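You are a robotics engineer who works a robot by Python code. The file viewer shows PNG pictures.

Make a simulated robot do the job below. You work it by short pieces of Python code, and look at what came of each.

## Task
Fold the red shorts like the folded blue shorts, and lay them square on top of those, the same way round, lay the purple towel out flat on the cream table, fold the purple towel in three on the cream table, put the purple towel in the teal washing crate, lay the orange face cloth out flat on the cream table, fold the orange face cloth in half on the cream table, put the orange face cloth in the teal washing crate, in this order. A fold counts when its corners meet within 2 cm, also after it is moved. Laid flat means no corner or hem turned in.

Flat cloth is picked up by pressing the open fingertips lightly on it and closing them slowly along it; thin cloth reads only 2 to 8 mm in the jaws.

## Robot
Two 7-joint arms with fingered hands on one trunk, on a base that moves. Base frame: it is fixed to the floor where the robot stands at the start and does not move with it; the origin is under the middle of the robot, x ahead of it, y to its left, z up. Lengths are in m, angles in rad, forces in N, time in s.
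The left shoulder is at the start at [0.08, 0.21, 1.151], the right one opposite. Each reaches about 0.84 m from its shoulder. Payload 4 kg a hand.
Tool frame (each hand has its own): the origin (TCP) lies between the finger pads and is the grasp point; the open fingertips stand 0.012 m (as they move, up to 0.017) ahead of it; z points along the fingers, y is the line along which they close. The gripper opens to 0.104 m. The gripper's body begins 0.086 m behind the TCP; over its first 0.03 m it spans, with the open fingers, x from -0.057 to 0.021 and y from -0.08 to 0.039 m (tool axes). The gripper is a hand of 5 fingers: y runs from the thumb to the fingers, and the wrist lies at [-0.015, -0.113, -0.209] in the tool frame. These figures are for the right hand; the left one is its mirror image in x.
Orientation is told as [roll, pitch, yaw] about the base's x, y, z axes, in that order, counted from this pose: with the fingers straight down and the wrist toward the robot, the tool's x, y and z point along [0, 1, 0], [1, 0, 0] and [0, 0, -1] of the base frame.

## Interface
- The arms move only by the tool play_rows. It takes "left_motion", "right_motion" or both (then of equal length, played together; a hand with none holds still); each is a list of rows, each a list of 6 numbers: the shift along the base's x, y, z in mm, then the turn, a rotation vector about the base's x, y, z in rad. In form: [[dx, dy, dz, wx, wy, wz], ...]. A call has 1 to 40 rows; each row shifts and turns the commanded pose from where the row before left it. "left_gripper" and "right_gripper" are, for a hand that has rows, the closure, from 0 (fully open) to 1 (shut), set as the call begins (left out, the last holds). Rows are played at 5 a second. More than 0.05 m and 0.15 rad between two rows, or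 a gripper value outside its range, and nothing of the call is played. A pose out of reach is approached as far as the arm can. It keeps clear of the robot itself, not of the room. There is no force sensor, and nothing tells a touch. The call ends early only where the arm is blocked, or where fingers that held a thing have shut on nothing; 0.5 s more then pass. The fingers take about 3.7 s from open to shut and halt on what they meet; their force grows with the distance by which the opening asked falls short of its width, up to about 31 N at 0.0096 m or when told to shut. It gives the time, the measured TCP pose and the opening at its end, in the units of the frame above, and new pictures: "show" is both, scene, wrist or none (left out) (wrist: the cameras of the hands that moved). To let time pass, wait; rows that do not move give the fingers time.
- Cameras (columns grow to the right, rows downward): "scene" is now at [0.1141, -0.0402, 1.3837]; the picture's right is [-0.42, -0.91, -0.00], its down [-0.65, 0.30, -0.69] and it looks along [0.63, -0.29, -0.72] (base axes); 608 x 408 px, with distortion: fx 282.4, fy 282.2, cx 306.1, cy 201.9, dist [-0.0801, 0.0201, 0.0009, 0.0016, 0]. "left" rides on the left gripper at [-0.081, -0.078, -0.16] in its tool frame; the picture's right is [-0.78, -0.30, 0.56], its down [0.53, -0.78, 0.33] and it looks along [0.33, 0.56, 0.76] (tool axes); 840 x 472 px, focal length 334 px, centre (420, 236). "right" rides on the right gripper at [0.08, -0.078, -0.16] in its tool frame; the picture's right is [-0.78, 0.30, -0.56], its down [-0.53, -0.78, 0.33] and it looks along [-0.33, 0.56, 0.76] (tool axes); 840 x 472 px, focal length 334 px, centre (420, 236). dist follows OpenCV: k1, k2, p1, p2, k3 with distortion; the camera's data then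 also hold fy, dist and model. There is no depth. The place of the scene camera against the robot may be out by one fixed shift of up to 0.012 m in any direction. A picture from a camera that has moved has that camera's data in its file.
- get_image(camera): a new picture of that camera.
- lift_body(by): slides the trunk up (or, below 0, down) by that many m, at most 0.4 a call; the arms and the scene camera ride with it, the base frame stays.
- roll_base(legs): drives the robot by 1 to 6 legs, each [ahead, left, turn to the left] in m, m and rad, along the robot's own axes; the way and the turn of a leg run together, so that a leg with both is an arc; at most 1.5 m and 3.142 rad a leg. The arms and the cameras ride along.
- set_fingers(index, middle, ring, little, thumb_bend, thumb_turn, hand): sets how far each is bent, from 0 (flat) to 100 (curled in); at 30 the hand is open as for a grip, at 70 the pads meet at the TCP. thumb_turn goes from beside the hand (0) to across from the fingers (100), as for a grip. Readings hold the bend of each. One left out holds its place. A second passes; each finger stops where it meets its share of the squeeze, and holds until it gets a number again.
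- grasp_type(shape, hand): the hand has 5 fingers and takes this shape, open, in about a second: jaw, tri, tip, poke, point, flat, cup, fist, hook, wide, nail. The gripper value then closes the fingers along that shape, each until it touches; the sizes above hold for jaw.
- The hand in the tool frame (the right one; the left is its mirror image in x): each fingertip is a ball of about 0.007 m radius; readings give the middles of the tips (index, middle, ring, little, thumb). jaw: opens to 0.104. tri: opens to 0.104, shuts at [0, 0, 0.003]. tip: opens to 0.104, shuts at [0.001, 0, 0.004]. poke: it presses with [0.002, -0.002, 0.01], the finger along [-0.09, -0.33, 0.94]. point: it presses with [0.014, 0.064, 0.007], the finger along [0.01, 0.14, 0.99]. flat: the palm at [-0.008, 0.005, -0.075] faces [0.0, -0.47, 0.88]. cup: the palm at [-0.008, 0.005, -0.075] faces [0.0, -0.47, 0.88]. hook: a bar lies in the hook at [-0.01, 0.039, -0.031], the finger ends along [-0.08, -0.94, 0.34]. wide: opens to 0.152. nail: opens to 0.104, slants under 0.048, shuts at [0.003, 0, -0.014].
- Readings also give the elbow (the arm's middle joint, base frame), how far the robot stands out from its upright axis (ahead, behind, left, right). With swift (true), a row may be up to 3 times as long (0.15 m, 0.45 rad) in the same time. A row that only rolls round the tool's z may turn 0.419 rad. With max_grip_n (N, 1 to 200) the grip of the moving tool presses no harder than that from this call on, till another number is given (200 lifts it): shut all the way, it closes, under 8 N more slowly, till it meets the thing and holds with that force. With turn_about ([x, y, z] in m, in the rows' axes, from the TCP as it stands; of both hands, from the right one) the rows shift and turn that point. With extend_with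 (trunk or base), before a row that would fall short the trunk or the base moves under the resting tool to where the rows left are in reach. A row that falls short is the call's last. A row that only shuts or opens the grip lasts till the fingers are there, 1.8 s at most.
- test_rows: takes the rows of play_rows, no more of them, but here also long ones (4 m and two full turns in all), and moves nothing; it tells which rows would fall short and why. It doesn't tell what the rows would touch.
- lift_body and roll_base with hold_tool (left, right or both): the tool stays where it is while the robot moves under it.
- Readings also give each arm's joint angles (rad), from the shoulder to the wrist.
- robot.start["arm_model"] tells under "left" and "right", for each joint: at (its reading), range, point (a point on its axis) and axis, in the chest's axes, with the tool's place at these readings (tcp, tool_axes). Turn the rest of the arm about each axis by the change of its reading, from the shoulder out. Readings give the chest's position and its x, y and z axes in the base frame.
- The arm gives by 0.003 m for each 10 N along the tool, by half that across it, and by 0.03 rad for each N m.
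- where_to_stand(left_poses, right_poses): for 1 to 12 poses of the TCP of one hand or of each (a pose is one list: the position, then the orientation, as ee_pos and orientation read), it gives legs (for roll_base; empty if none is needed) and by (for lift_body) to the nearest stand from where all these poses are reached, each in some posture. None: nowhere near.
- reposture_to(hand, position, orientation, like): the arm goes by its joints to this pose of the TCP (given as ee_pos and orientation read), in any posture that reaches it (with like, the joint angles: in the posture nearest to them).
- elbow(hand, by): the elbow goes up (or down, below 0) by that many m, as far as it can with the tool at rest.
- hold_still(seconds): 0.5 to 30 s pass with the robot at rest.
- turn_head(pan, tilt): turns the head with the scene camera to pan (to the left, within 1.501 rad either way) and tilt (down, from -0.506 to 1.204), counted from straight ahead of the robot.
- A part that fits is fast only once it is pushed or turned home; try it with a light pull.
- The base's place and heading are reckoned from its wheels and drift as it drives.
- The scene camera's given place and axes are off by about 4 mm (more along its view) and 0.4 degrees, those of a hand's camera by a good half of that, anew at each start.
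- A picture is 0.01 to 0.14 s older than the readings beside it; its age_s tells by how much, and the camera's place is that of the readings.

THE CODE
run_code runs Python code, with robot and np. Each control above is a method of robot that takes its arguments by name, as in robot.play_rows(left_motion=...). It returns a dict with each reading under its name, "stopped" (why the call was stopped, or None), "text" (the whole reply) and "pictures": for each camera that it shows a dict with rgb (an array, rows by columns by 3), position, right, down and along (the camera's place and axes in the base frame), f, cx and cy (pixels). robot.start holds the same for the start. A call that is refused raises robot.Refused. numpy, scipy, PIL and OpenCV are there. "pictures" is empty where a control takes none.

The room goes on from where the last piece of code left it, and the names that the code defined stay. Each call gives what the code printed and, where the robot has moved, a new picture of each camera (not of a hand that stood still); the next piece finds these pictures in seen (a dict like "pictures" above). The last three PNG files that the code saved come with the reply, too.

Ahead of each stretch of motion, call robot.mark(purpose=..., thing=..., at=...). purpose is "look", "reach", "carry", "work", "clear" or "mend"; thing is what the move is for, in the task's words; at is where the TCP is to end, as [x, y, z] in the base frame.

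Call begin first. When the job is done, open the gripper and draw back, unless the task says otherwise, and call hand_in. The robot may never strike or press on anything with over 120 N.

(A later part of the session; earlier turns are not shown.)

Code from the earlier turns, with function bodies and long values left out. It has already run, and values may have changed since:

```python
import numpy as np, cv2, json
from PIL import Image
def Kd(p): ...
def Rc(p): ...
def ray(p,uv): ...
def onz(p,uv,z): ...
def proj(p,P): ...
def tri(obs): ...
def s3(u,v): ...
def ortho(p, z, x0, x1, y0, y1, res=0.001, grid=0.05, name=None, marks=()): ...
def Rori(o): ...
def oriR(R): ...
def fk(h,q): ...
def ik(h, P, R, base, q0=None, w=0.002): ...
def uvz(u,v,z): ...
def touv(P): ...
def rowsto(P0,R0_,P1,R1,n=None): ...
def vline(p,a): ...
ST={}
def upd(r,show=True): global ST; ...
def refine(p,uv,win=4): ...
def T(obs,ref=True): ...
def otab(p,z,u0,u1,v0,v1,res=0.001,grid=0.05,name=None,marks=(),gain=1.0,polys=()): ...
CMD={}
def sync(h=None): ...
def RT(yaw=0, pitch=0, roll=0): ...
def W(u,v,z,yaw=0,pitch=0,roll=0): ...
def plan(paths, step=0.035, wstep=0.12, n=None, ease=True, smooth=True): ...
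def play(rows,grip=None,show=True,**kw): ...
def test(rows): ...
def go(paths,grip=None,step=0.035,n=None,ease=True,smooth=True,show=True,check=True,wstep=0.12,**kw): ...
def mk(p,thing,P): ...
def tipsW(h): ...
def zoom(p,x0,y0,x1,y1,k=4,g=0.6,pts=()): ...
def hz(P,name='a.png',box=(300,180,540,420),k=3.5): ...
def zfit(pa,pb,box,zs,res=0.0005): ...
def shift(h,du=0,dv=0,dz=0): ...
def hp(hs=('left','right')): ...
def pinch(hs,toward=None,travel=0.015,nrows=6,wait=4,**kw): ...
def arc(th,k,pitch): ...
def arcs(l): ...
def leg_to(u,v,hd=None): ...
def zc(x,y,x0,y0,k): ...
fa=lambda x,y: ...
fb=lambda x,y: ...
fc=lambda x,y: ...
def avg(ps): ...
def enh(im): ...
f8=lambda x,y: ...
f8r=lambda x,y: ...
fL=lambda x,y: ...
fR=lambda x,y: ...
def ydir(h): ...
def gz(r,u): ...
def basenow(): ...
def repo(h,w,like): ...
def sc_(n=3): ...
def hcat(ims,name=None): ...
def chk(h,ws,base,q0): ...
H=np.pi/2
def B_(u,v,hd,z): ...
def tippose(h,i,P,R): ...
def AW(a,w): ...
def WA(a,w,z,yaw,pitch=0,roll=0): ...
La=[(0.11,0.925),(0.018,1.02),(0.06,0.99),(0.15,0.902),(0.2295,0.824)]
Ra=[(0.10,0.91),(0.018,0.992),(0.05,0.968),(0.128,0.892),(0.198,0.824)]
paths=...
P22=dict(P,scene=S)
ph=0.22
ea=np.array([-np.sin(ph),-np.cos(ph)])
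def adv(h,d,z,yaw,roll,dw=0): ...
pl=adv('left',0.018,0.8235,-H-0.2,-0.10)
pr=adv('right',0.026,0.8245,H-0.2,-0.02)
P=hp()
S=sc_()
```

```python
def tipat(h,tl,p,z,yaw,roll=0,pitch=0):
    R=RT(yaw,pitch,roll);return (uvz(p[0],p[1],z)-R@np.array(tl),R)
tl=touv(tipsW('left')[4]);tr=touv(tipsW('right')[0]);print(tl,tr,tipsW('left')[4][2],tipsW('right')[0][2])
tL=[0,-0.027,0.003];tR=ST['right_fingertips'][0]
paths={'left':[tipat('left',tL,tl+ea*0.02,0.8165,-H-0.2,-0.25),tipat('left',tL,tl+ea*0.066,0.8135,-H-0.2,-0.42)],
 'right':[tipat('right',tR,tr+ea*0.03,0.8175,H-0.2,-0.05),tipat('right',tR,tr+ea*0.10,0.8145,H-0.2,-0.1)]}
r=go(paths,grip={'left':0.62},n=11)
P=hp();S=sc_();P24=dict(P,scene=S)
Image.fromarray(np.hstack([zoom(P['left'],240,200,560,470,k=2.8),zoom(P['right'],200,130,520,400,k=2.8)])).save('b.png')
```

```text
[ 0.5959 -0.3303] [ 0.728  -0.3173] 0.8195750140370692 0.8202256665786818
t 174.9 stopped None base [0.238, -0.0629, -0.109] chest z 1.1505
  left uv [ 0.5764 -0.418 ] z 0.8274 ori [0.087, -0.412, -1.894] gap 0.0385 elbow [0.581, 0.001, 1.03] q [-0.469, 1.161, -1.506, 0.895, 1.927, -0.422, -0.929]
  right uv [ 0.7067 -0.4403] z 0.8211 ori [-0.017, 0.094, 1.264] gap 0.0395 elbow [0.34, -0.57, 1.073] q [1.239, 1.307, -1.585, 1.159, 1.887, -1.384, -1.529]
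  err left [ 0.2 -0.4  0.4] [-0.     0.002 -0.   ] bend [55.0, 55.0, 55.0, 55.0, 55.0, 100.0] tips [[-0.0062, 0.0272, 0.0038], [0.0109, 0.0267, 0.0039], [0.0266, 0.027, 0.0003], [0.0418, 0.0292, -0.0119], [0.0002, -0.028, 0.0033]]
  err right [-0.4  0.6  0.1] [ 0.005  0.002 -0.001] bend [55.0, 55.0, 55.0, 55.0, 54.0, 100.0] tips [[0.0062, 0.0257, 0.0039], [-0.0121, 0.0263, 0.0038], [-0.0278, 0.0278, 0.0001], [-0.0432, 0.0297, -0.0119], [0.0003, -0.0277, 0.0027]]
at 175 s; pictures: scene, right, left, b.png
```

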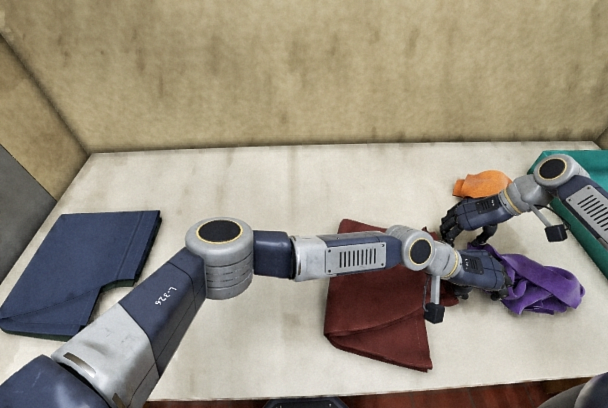

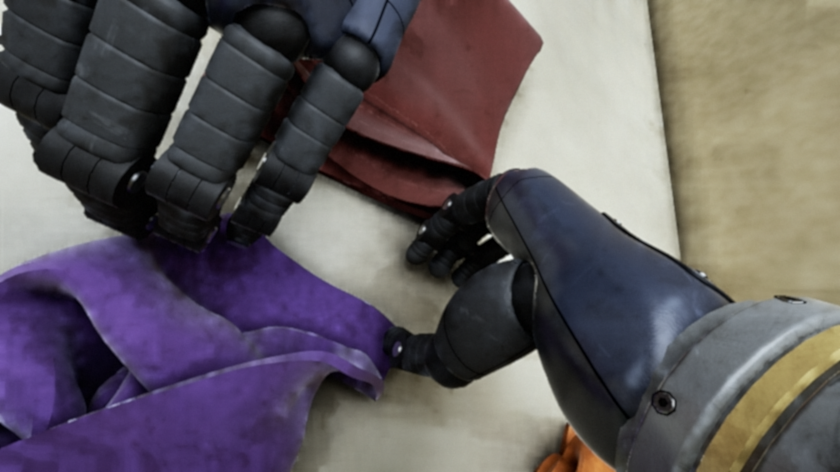

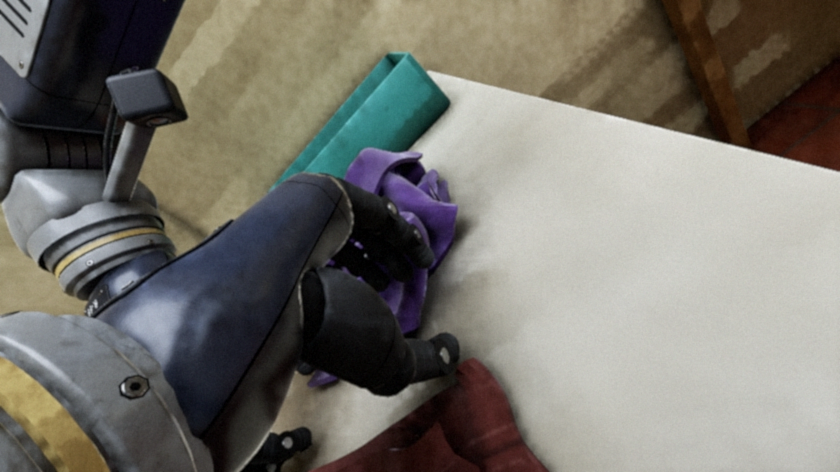

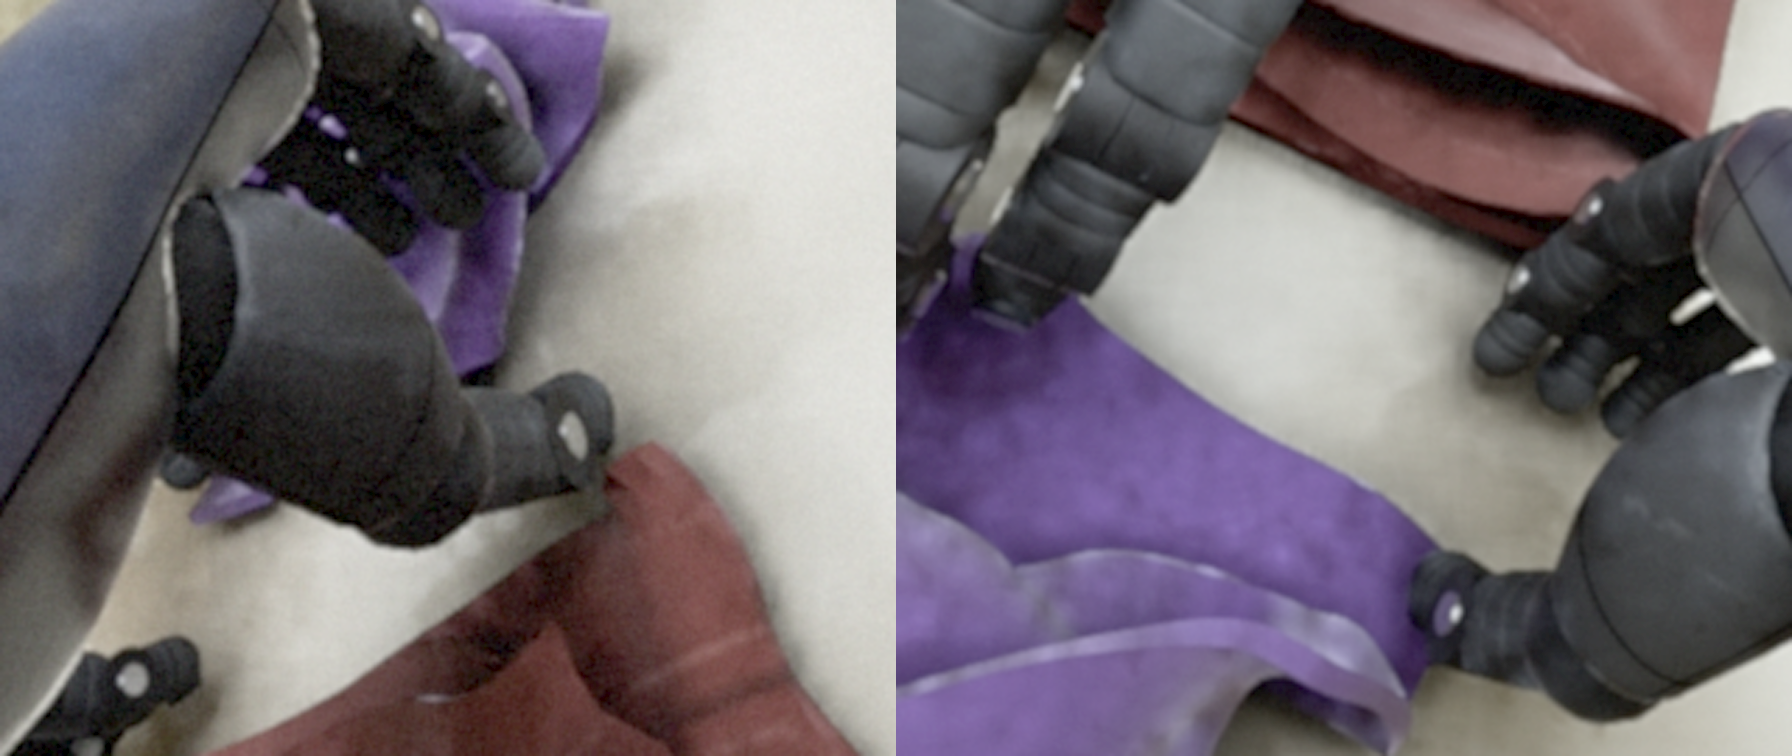

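```python
mk('work','red shorts, back to the waistband',uvz(0.71,-0.34,0.90))
paths={'left':[W(0.572,-0.39,0.87,-H-0.2,0,-0.3),W(0.56,-0.23,0.92,-H-0.1,0,-0.1)],'right':[W(0.71,-0.425,0.86,H-0.2,0,-0.08),W(0.745,-0.37,0.90,H-0.2,0,-0.05)]}
r=go(paths,step=0.04)
P=hp();S=sc_();P25=dict(P,scene=S)
hcat([otab(P['left'],0.806,0.42,0.82,-0.44,-0.2,res=0.0005,grid=0.02,gain=1.6),otab(P['right'],0.806,0.42,0.82,-0.44,-0.04,res=0.0005,grid=0.02,gain=1.6)],'b.png');
otab(S,0.806,0.4,0.9,-0.45,0.05,res=0.0007,gain=1.4,name='c.png');
```

```text
t 176.7 stopped None base [0.2379, -0.0628, -0.109] chest z 1.1504
  left uv [ 0.5605 -0.2296] z 0.9206 ori [0.012, -0.1, -1.777] gap 0.0385 elbow [0.635, 0.122, 1.209] q [0.0, 1.751, -1.855, 1.672, 1.768, -0.529, -0.077]
  right uv [ 0.7447 -0.3693] z 0.9001 ori [-0.005, 0.051, 1.267] gap 0.0395 elbow [0.382, -0.567, 1.107] q [1.1, 1.429, -1.494, 1.22, 1.981, -1.412, -1.304]
  err left [0.5 0.3 0.6] [-0.001 -0.002 -0.001] bend [55.0, 55.0, 55.0, 55.0, 55.0, 100.0] tips [[-0.0062, 0.0272, 0.0038], [0.0109, 0.0267, 0.0039], [0.0266, 0.027, 0.0003], [0.0418, 0.0292, -0.0119], [0.0002, -0.028, 0.0033]]
  err right [-0.2  0.7  0.1] [-0.     0.005  0.001] bend [55.0, 55.0, 55.0, 55.0, 54.0, 100.0] tips [[0.0062, 0.0257, 0.0039], [-0.0121, 0.0263, 0.0038], [-0.0278, 0.0278, 0.0001], [-0.0432, 0.0297, -0.0119], [0.0003, -0.0277, 0.0027]]
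at 177 s; pictures: scene, right, left, b.png, c.png
```

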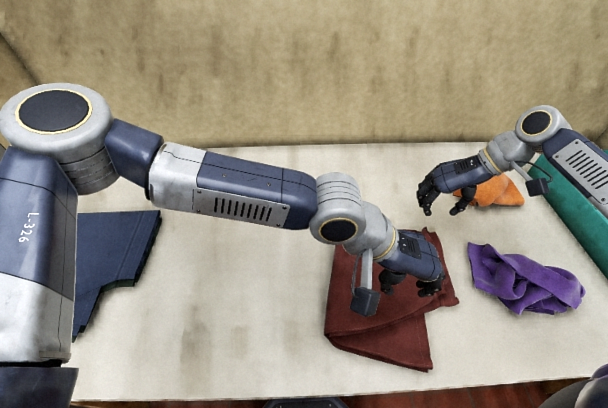

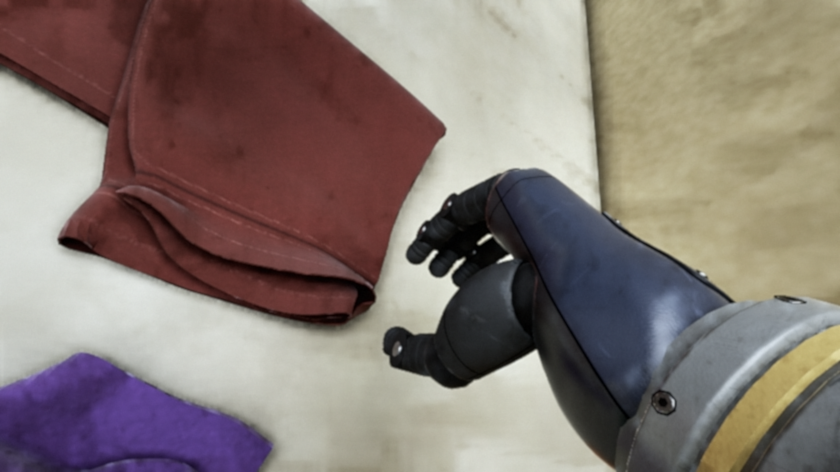

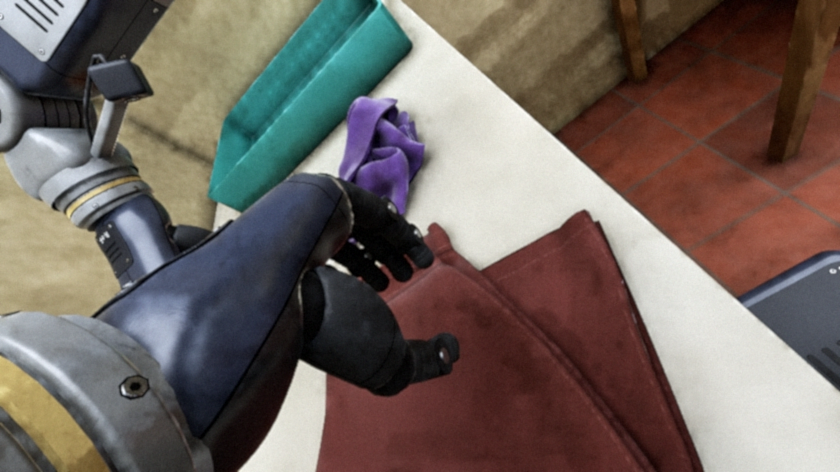

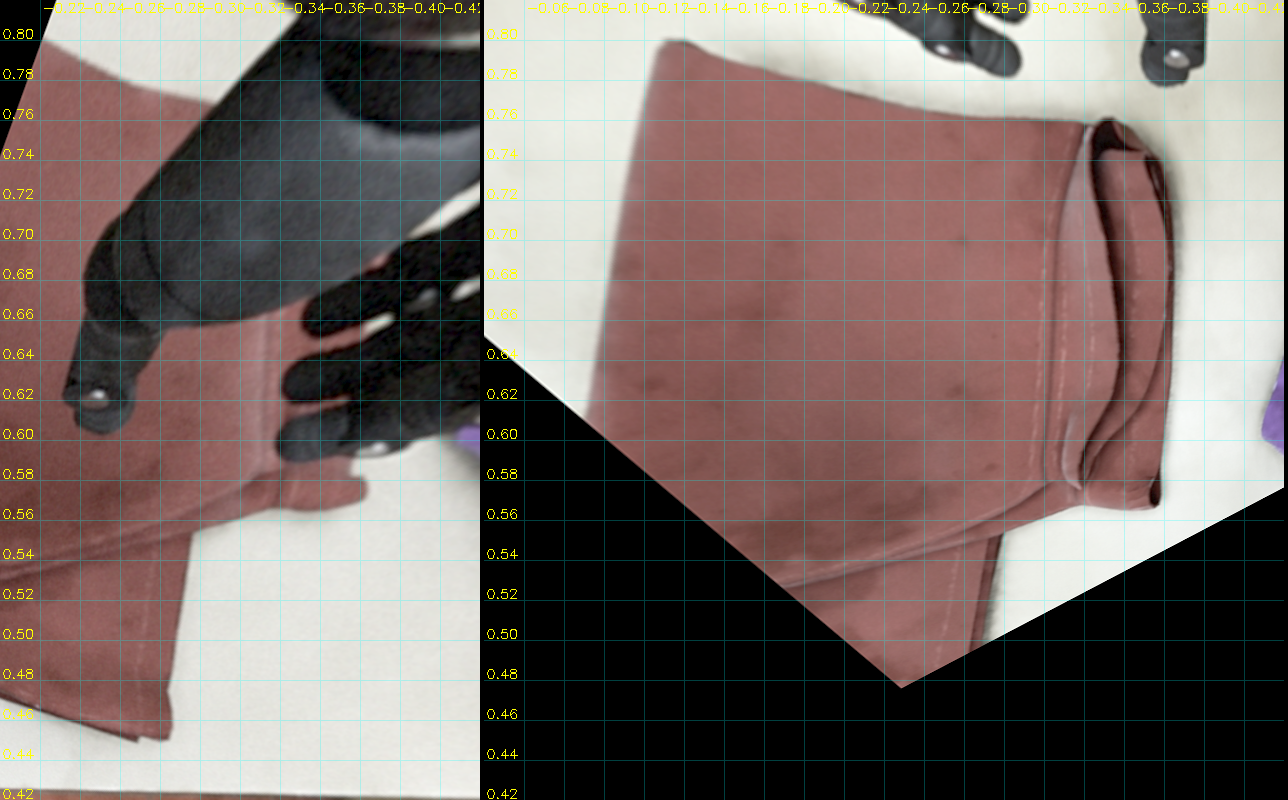

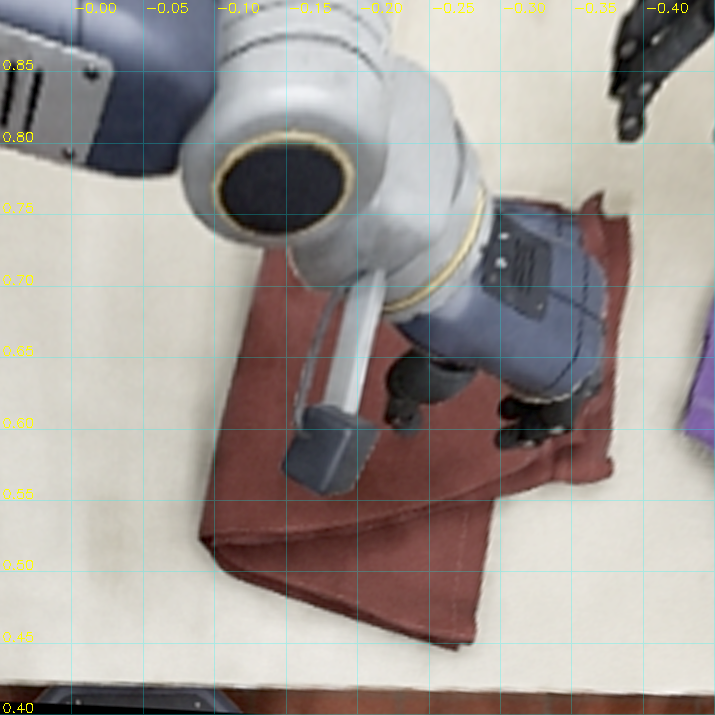

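```python
Pr=avg([robot.get_image(camera='right')['pictures']['right'] for _ in range(4)])
Image.fromarray(zoom(Pr,40,130,400,340,k=4.5,g=0.55)).save('a.png')
Pl=avg([robot.get_image(camera='left')['pictures']['left'] for _ in range(4)])
Image.fromarray(zoom(Pl,360,180,660,360,k=5,g=0.55)).save('b.png')
```

```text
at 177 s; pictures: a.png, b.png
```

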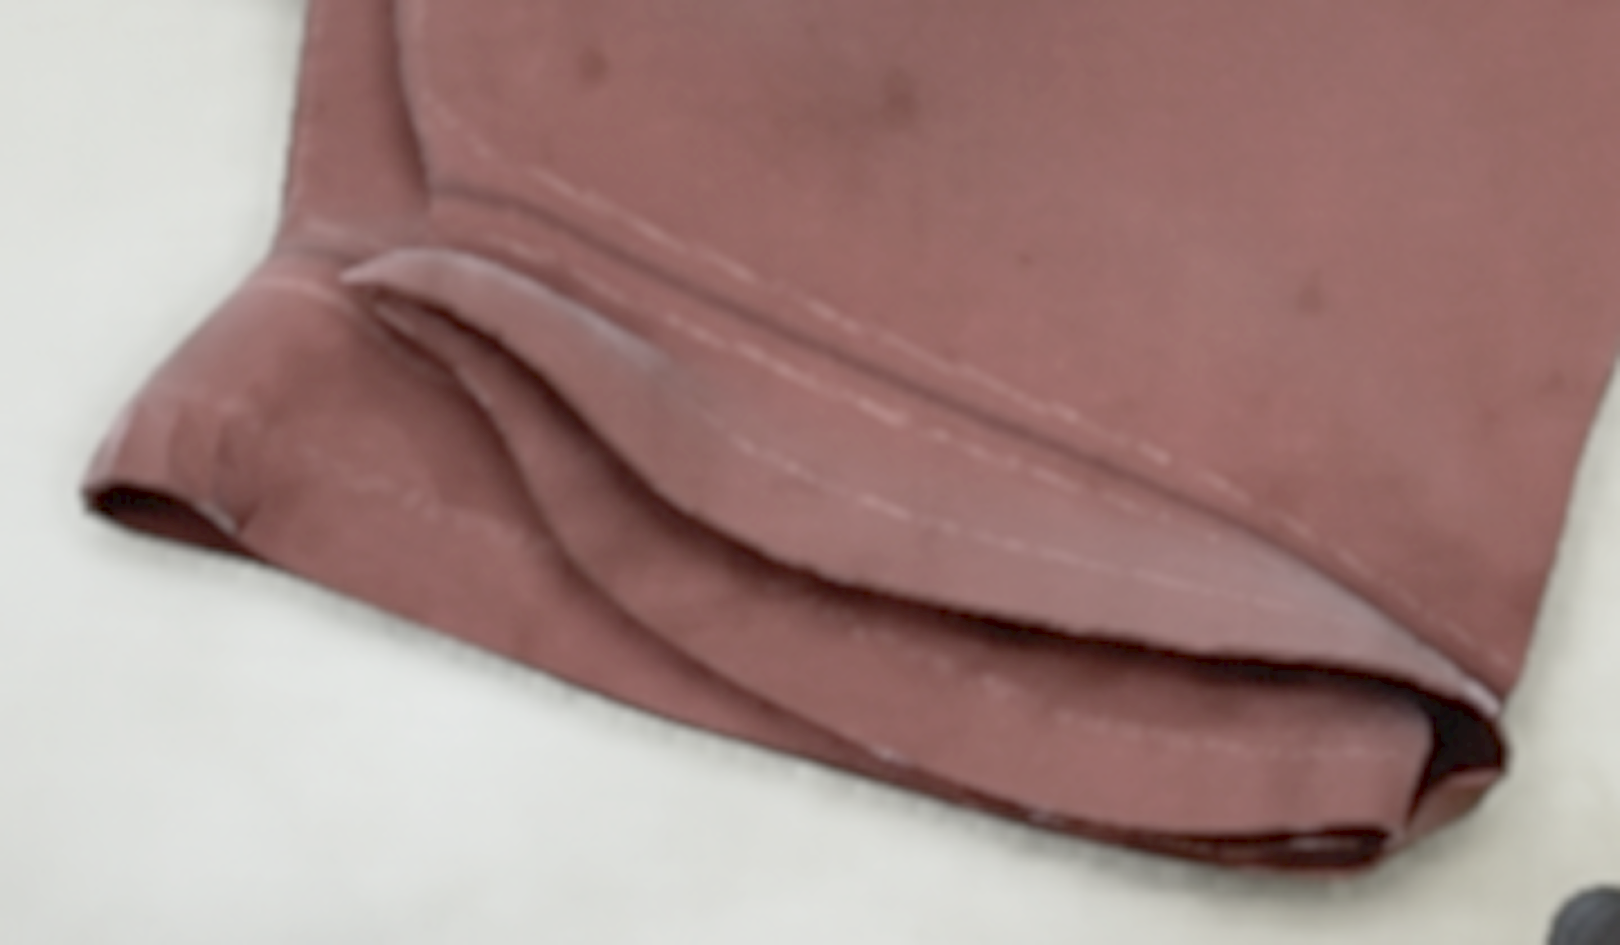

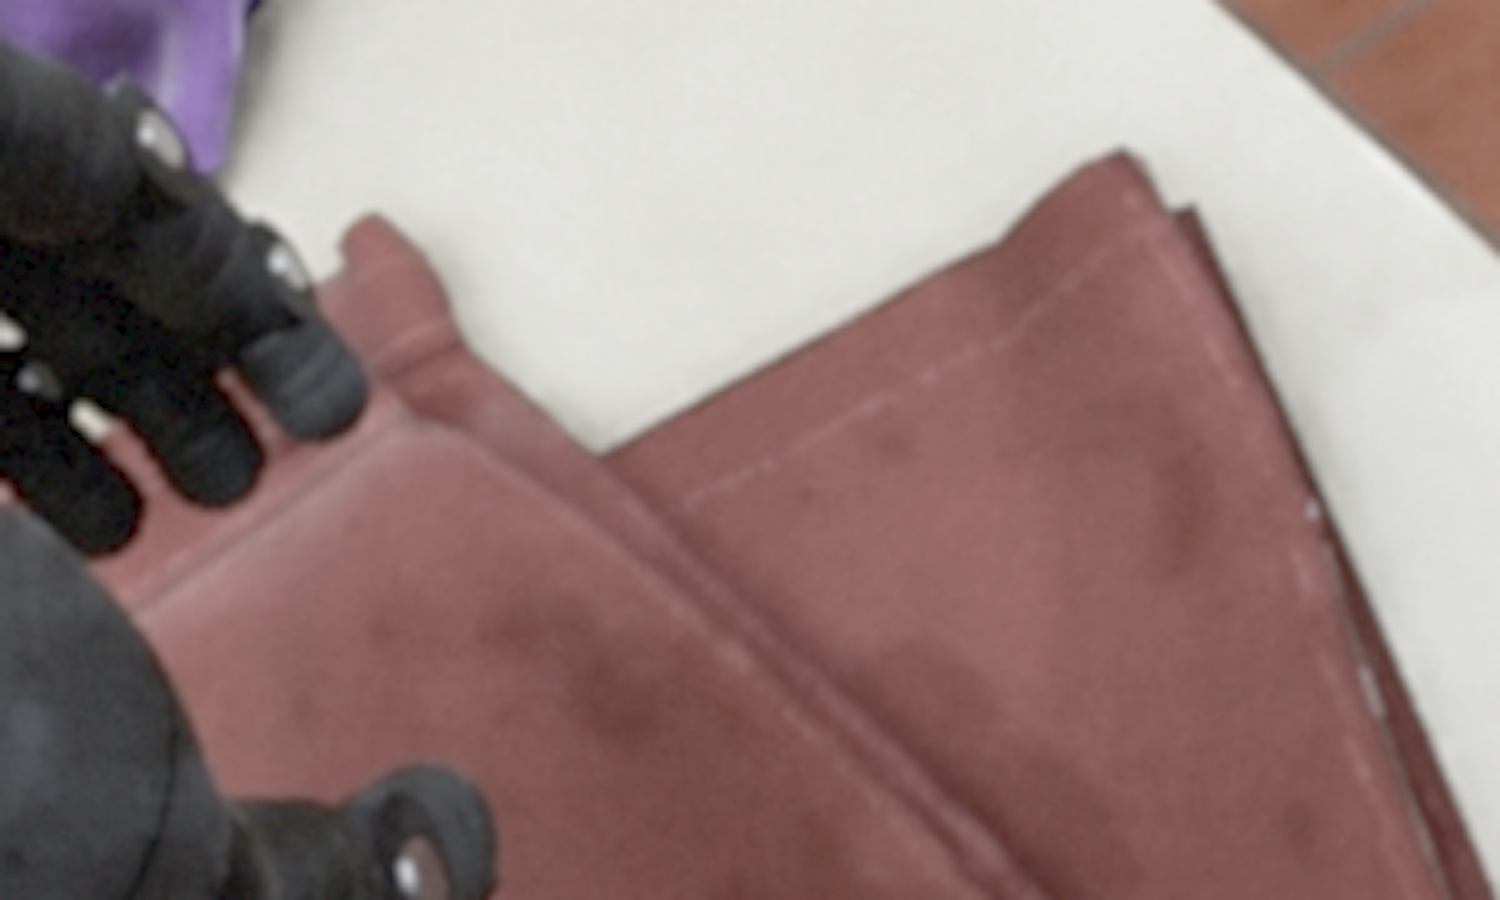

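```python
T([(P24['right'],(541,42)),(P25['right'],(445,129)),(P24['scene'],(343,219)),(P22['right'],(505,143))],ref=False)
hcat([zoom(P24['scene'],310,200,470,380,k=5,g=0.6),zoom(P24['right'],380,0,580,220,k=4,g=0.55)],'a.png')
Image.fromarray(zoom(Pr,330,60,480,200,k=6,g=0.55)).save('b.png')
```

```text
[ 0.7841 -0.1605] 0.8325 [0.0012, 0.0017, 0.0021, 0.0017]
at 177 s; pictures: a.png, b.png
```

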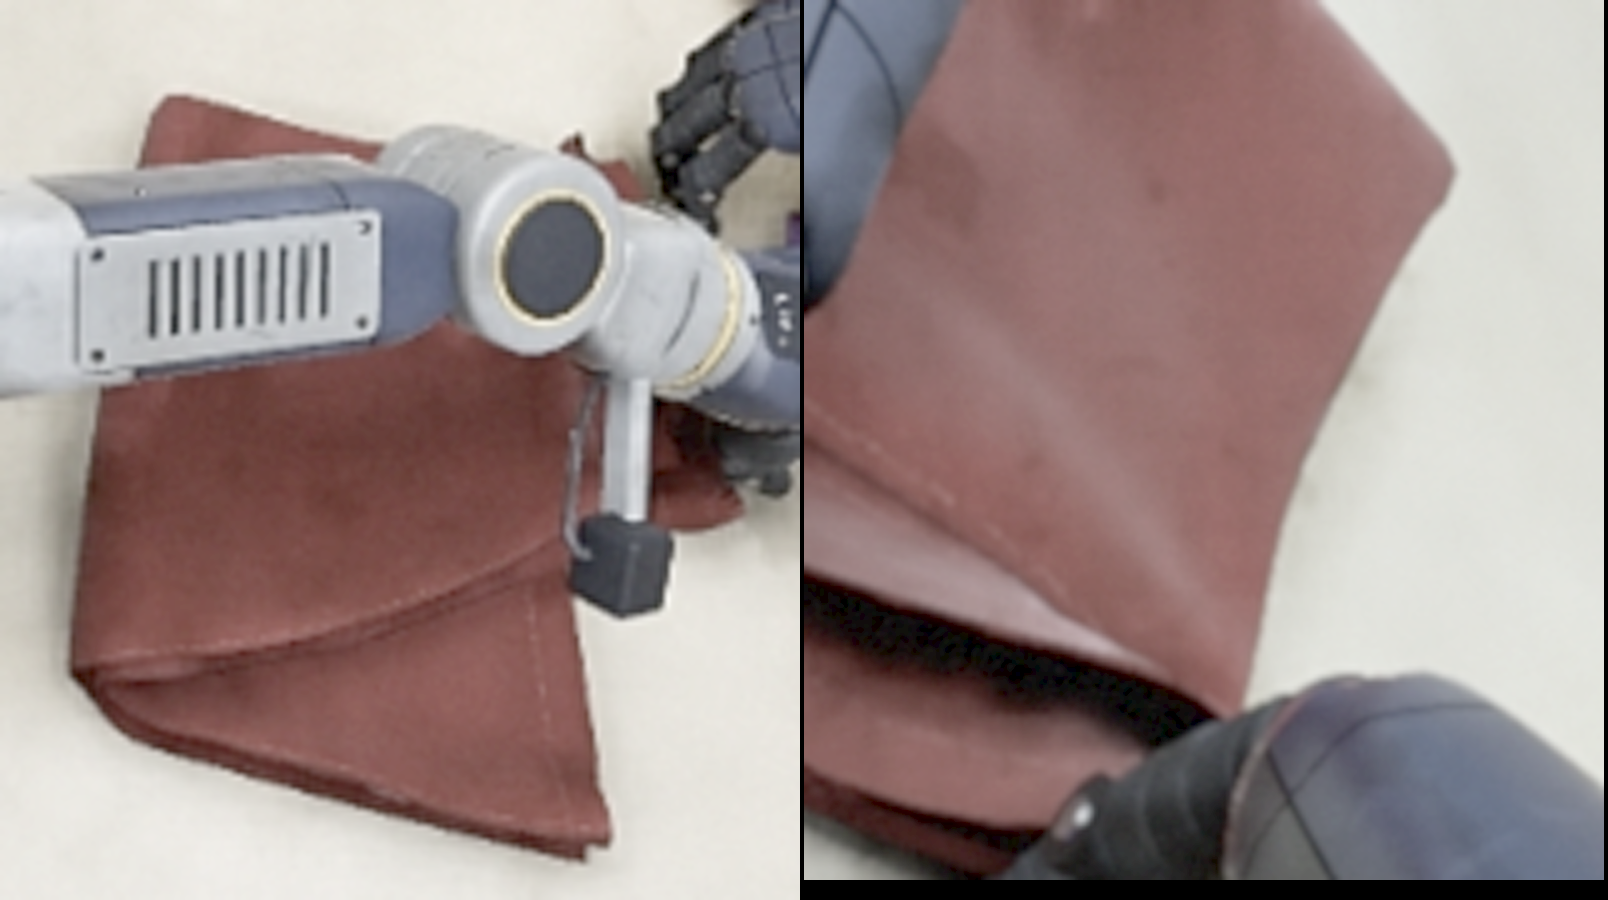

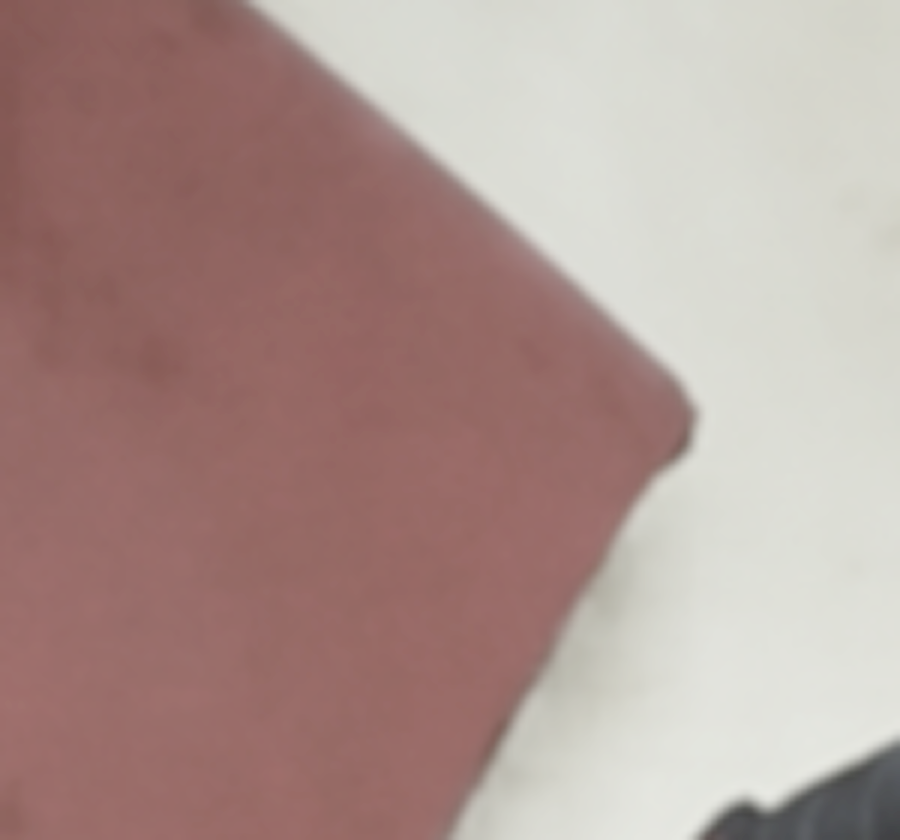

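```python
print('top near');T([(Pr,zc(343,277,40,130,4.5)),(P24['left'],zc(548,622,240,200,2.8))],ref=False)
print('low near');T([(Pr,zc(85,495,40,130,4.5)),(P24['left'],zc(655,445,240,200,2.8)),(Pl,zc(375,213,360,180,5))],ref=False)
print('seam top');T([(Pr,zc(432,190,40,130,4.5)),(Pl,zc(400,400,360,180,5))],ref=False)
print('seam low');T([(Pr,zc(280,240,40,130,4.5)),(Pl,zc(465,345,360,180,5))],ref=False)
print('hem cross',touv(onz(Pr,(107,126),0.805)),touv(onz(Pl,zc(605,455,360,180,5),0.805)))
print('hem corners',touv(onz(Pl,zc(1123,150,360,180,5),0.807)),touv(onz(Pl,zc(1195,207,360,180,5),0.803)))
Image.fromarray(zoom(P25['scene'],400,210,480,320,k=9,g=0.6)).save('a.png')
```

```text
top near
[ 0.5844 -0.3466] 0.8337 [0.0007, 0.0007]
low near
[ 0.5691 -0.3764] 0.8121 [0.0003, 0.0008, 0.0007]
seam top
[ 0.581  -0.3262] 0.8171 [0.0008, 0.0008]
seam low
[ 0.5671 -0.3362] 0.8055 [0.0007, 0.0007]
hem cross [ 0.5527 -0.2987] [ 0.5527 -0.2959]
hem corners [ 0.4506 -0.283 ] [ 0.4486 -0.2693]
at 177 s; pictures: a.png
```

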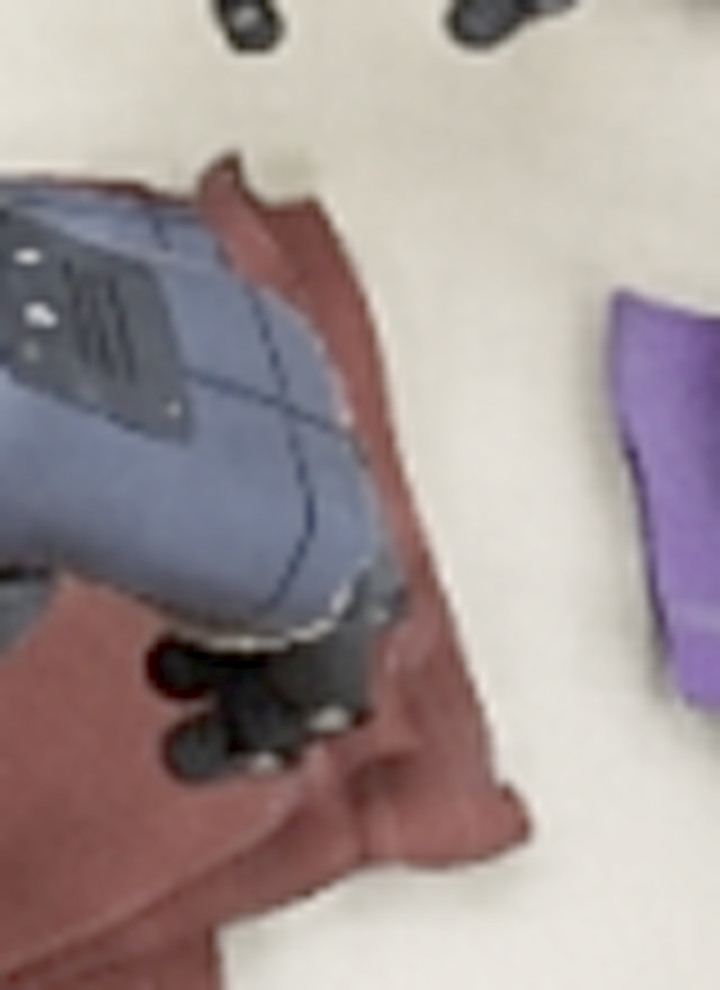

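```python
iL=ST['left_fingertips'][0];iR=ST['right_fingertips'][0]
yl,yr=-H-0.1,H-0.1
L=[tipat('left',iL,(0.594,-0.322),0.85,yl,0.2),tipat('left',iL,(0.593,-0.340),0.826,yl,0.25),tipat('left',iL,(0.592,-0.353),0.8095,yl,0.25)]
R=[tipat('right',iR,(0.730,-0.33),0.85,yr,-0.12),tipat('right',iR,(0.727,-0.343),0.826,yr,-0.15),tipat('right',iR,(0.725,-0.354),0.8095,yr,-0.15)]
mk('work','red shorts, waist corners drawn into place',R[-1][0])
r=go({'left':L,'right':R},step=0.025,show=False)
for h in('left','right'): print([(touv(t),round(t[2],4)) for t in tipsW(h)[:2]])
P=hp();P26=dict(P)
Image.fromarray(np.hstack([zoom(P['left'],300,170,560,400,k=3.4),zoom(P['right'],240,150,500,380,k=3.4)])).save('b.png')
```

```text
[(array([ 0.5925, -0.3503]), np.float64(0.8125)), (array([ 0.6096, -0.3518]), np.float64(0.813))]
[(array([ 0.7258, -0.3501]), np.float64(0.8124)), (array([ 0.7428, -0.3516]), np.float64(0.8133))]
at 179 s; pictures: scene, right, left, b.png
```

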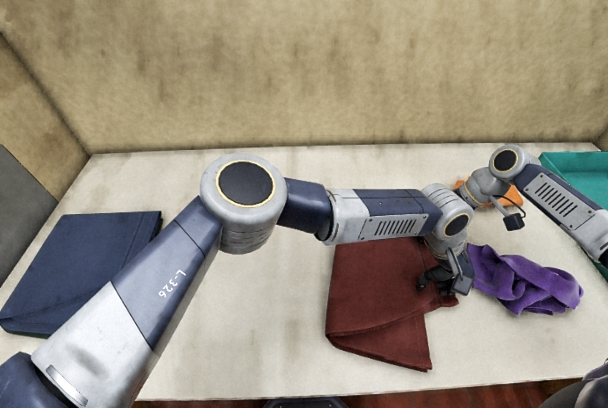

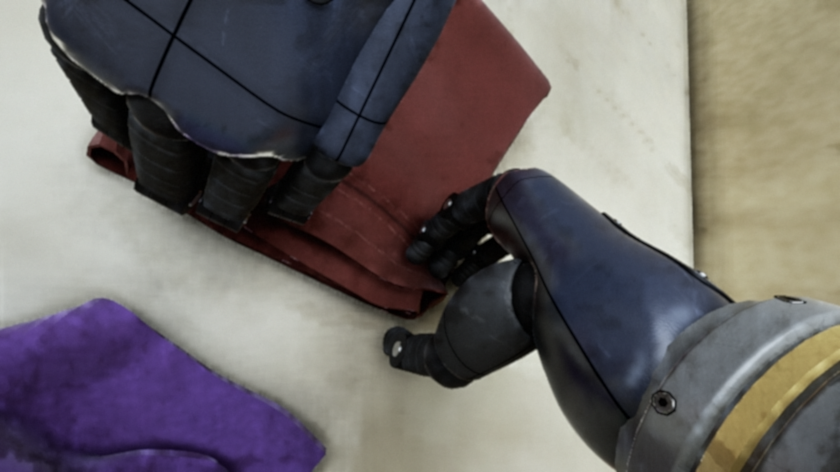

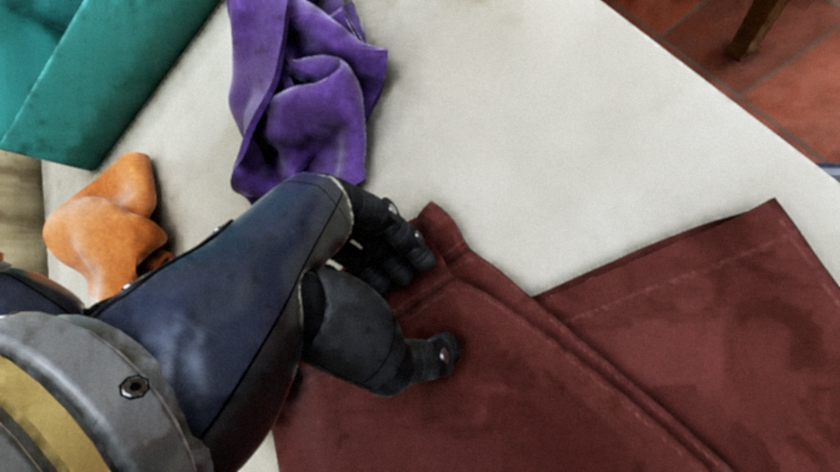

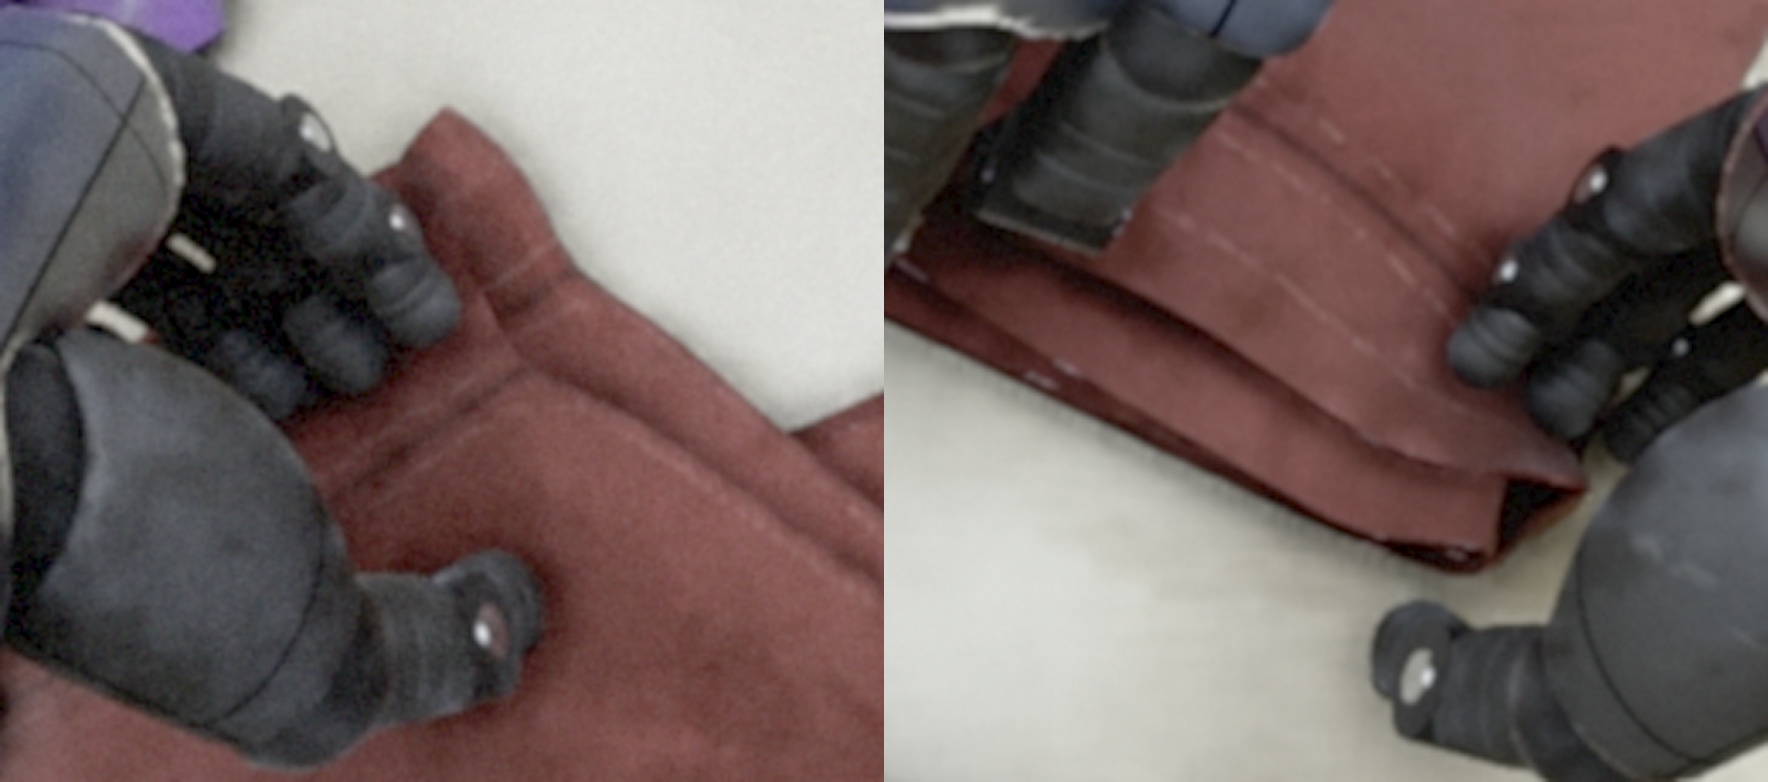

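```python
r=go({'left':[shift('left',-0.027,-0.014,0.0012)],'right':[shift('right',-0.008,-0.039,0.0012)]},n=8,show=False)
for h in('left','right'): print([(touv(t),round(t[2],4)) for t in tipsW(h)[:2]])
P=hp();S=sc_();P27=dict(P,scene=S)
hcat([otab(P['left'],0.806,0.42,0.82,-0.44,-0.2,res=0.0005,grid=0.02,gain=1.6),otab(P['right'],0.806,0.42,0.82,-0.46,-0.06,res=0.0005,grid=0.02,gain=1.6)],'b.png');
otab(S,0.806,0.4,0.9,-0.45,0.05,res=0.0007,gain=1.4,name='c.png');
```

```text
[(array([ 0.5663, -0.3684]), np.float64(0.8126)), (array([ 0.5855, -0.3696]), np.float64(0.8125))]
[(array([ 0.7162, -0.3891]), np.float64(0.8138)), (array([ 0.7329, -0.3908]), np.float64(0.8129))]
at 181 s; pictures: scene, right, left, b.png, c.png
```

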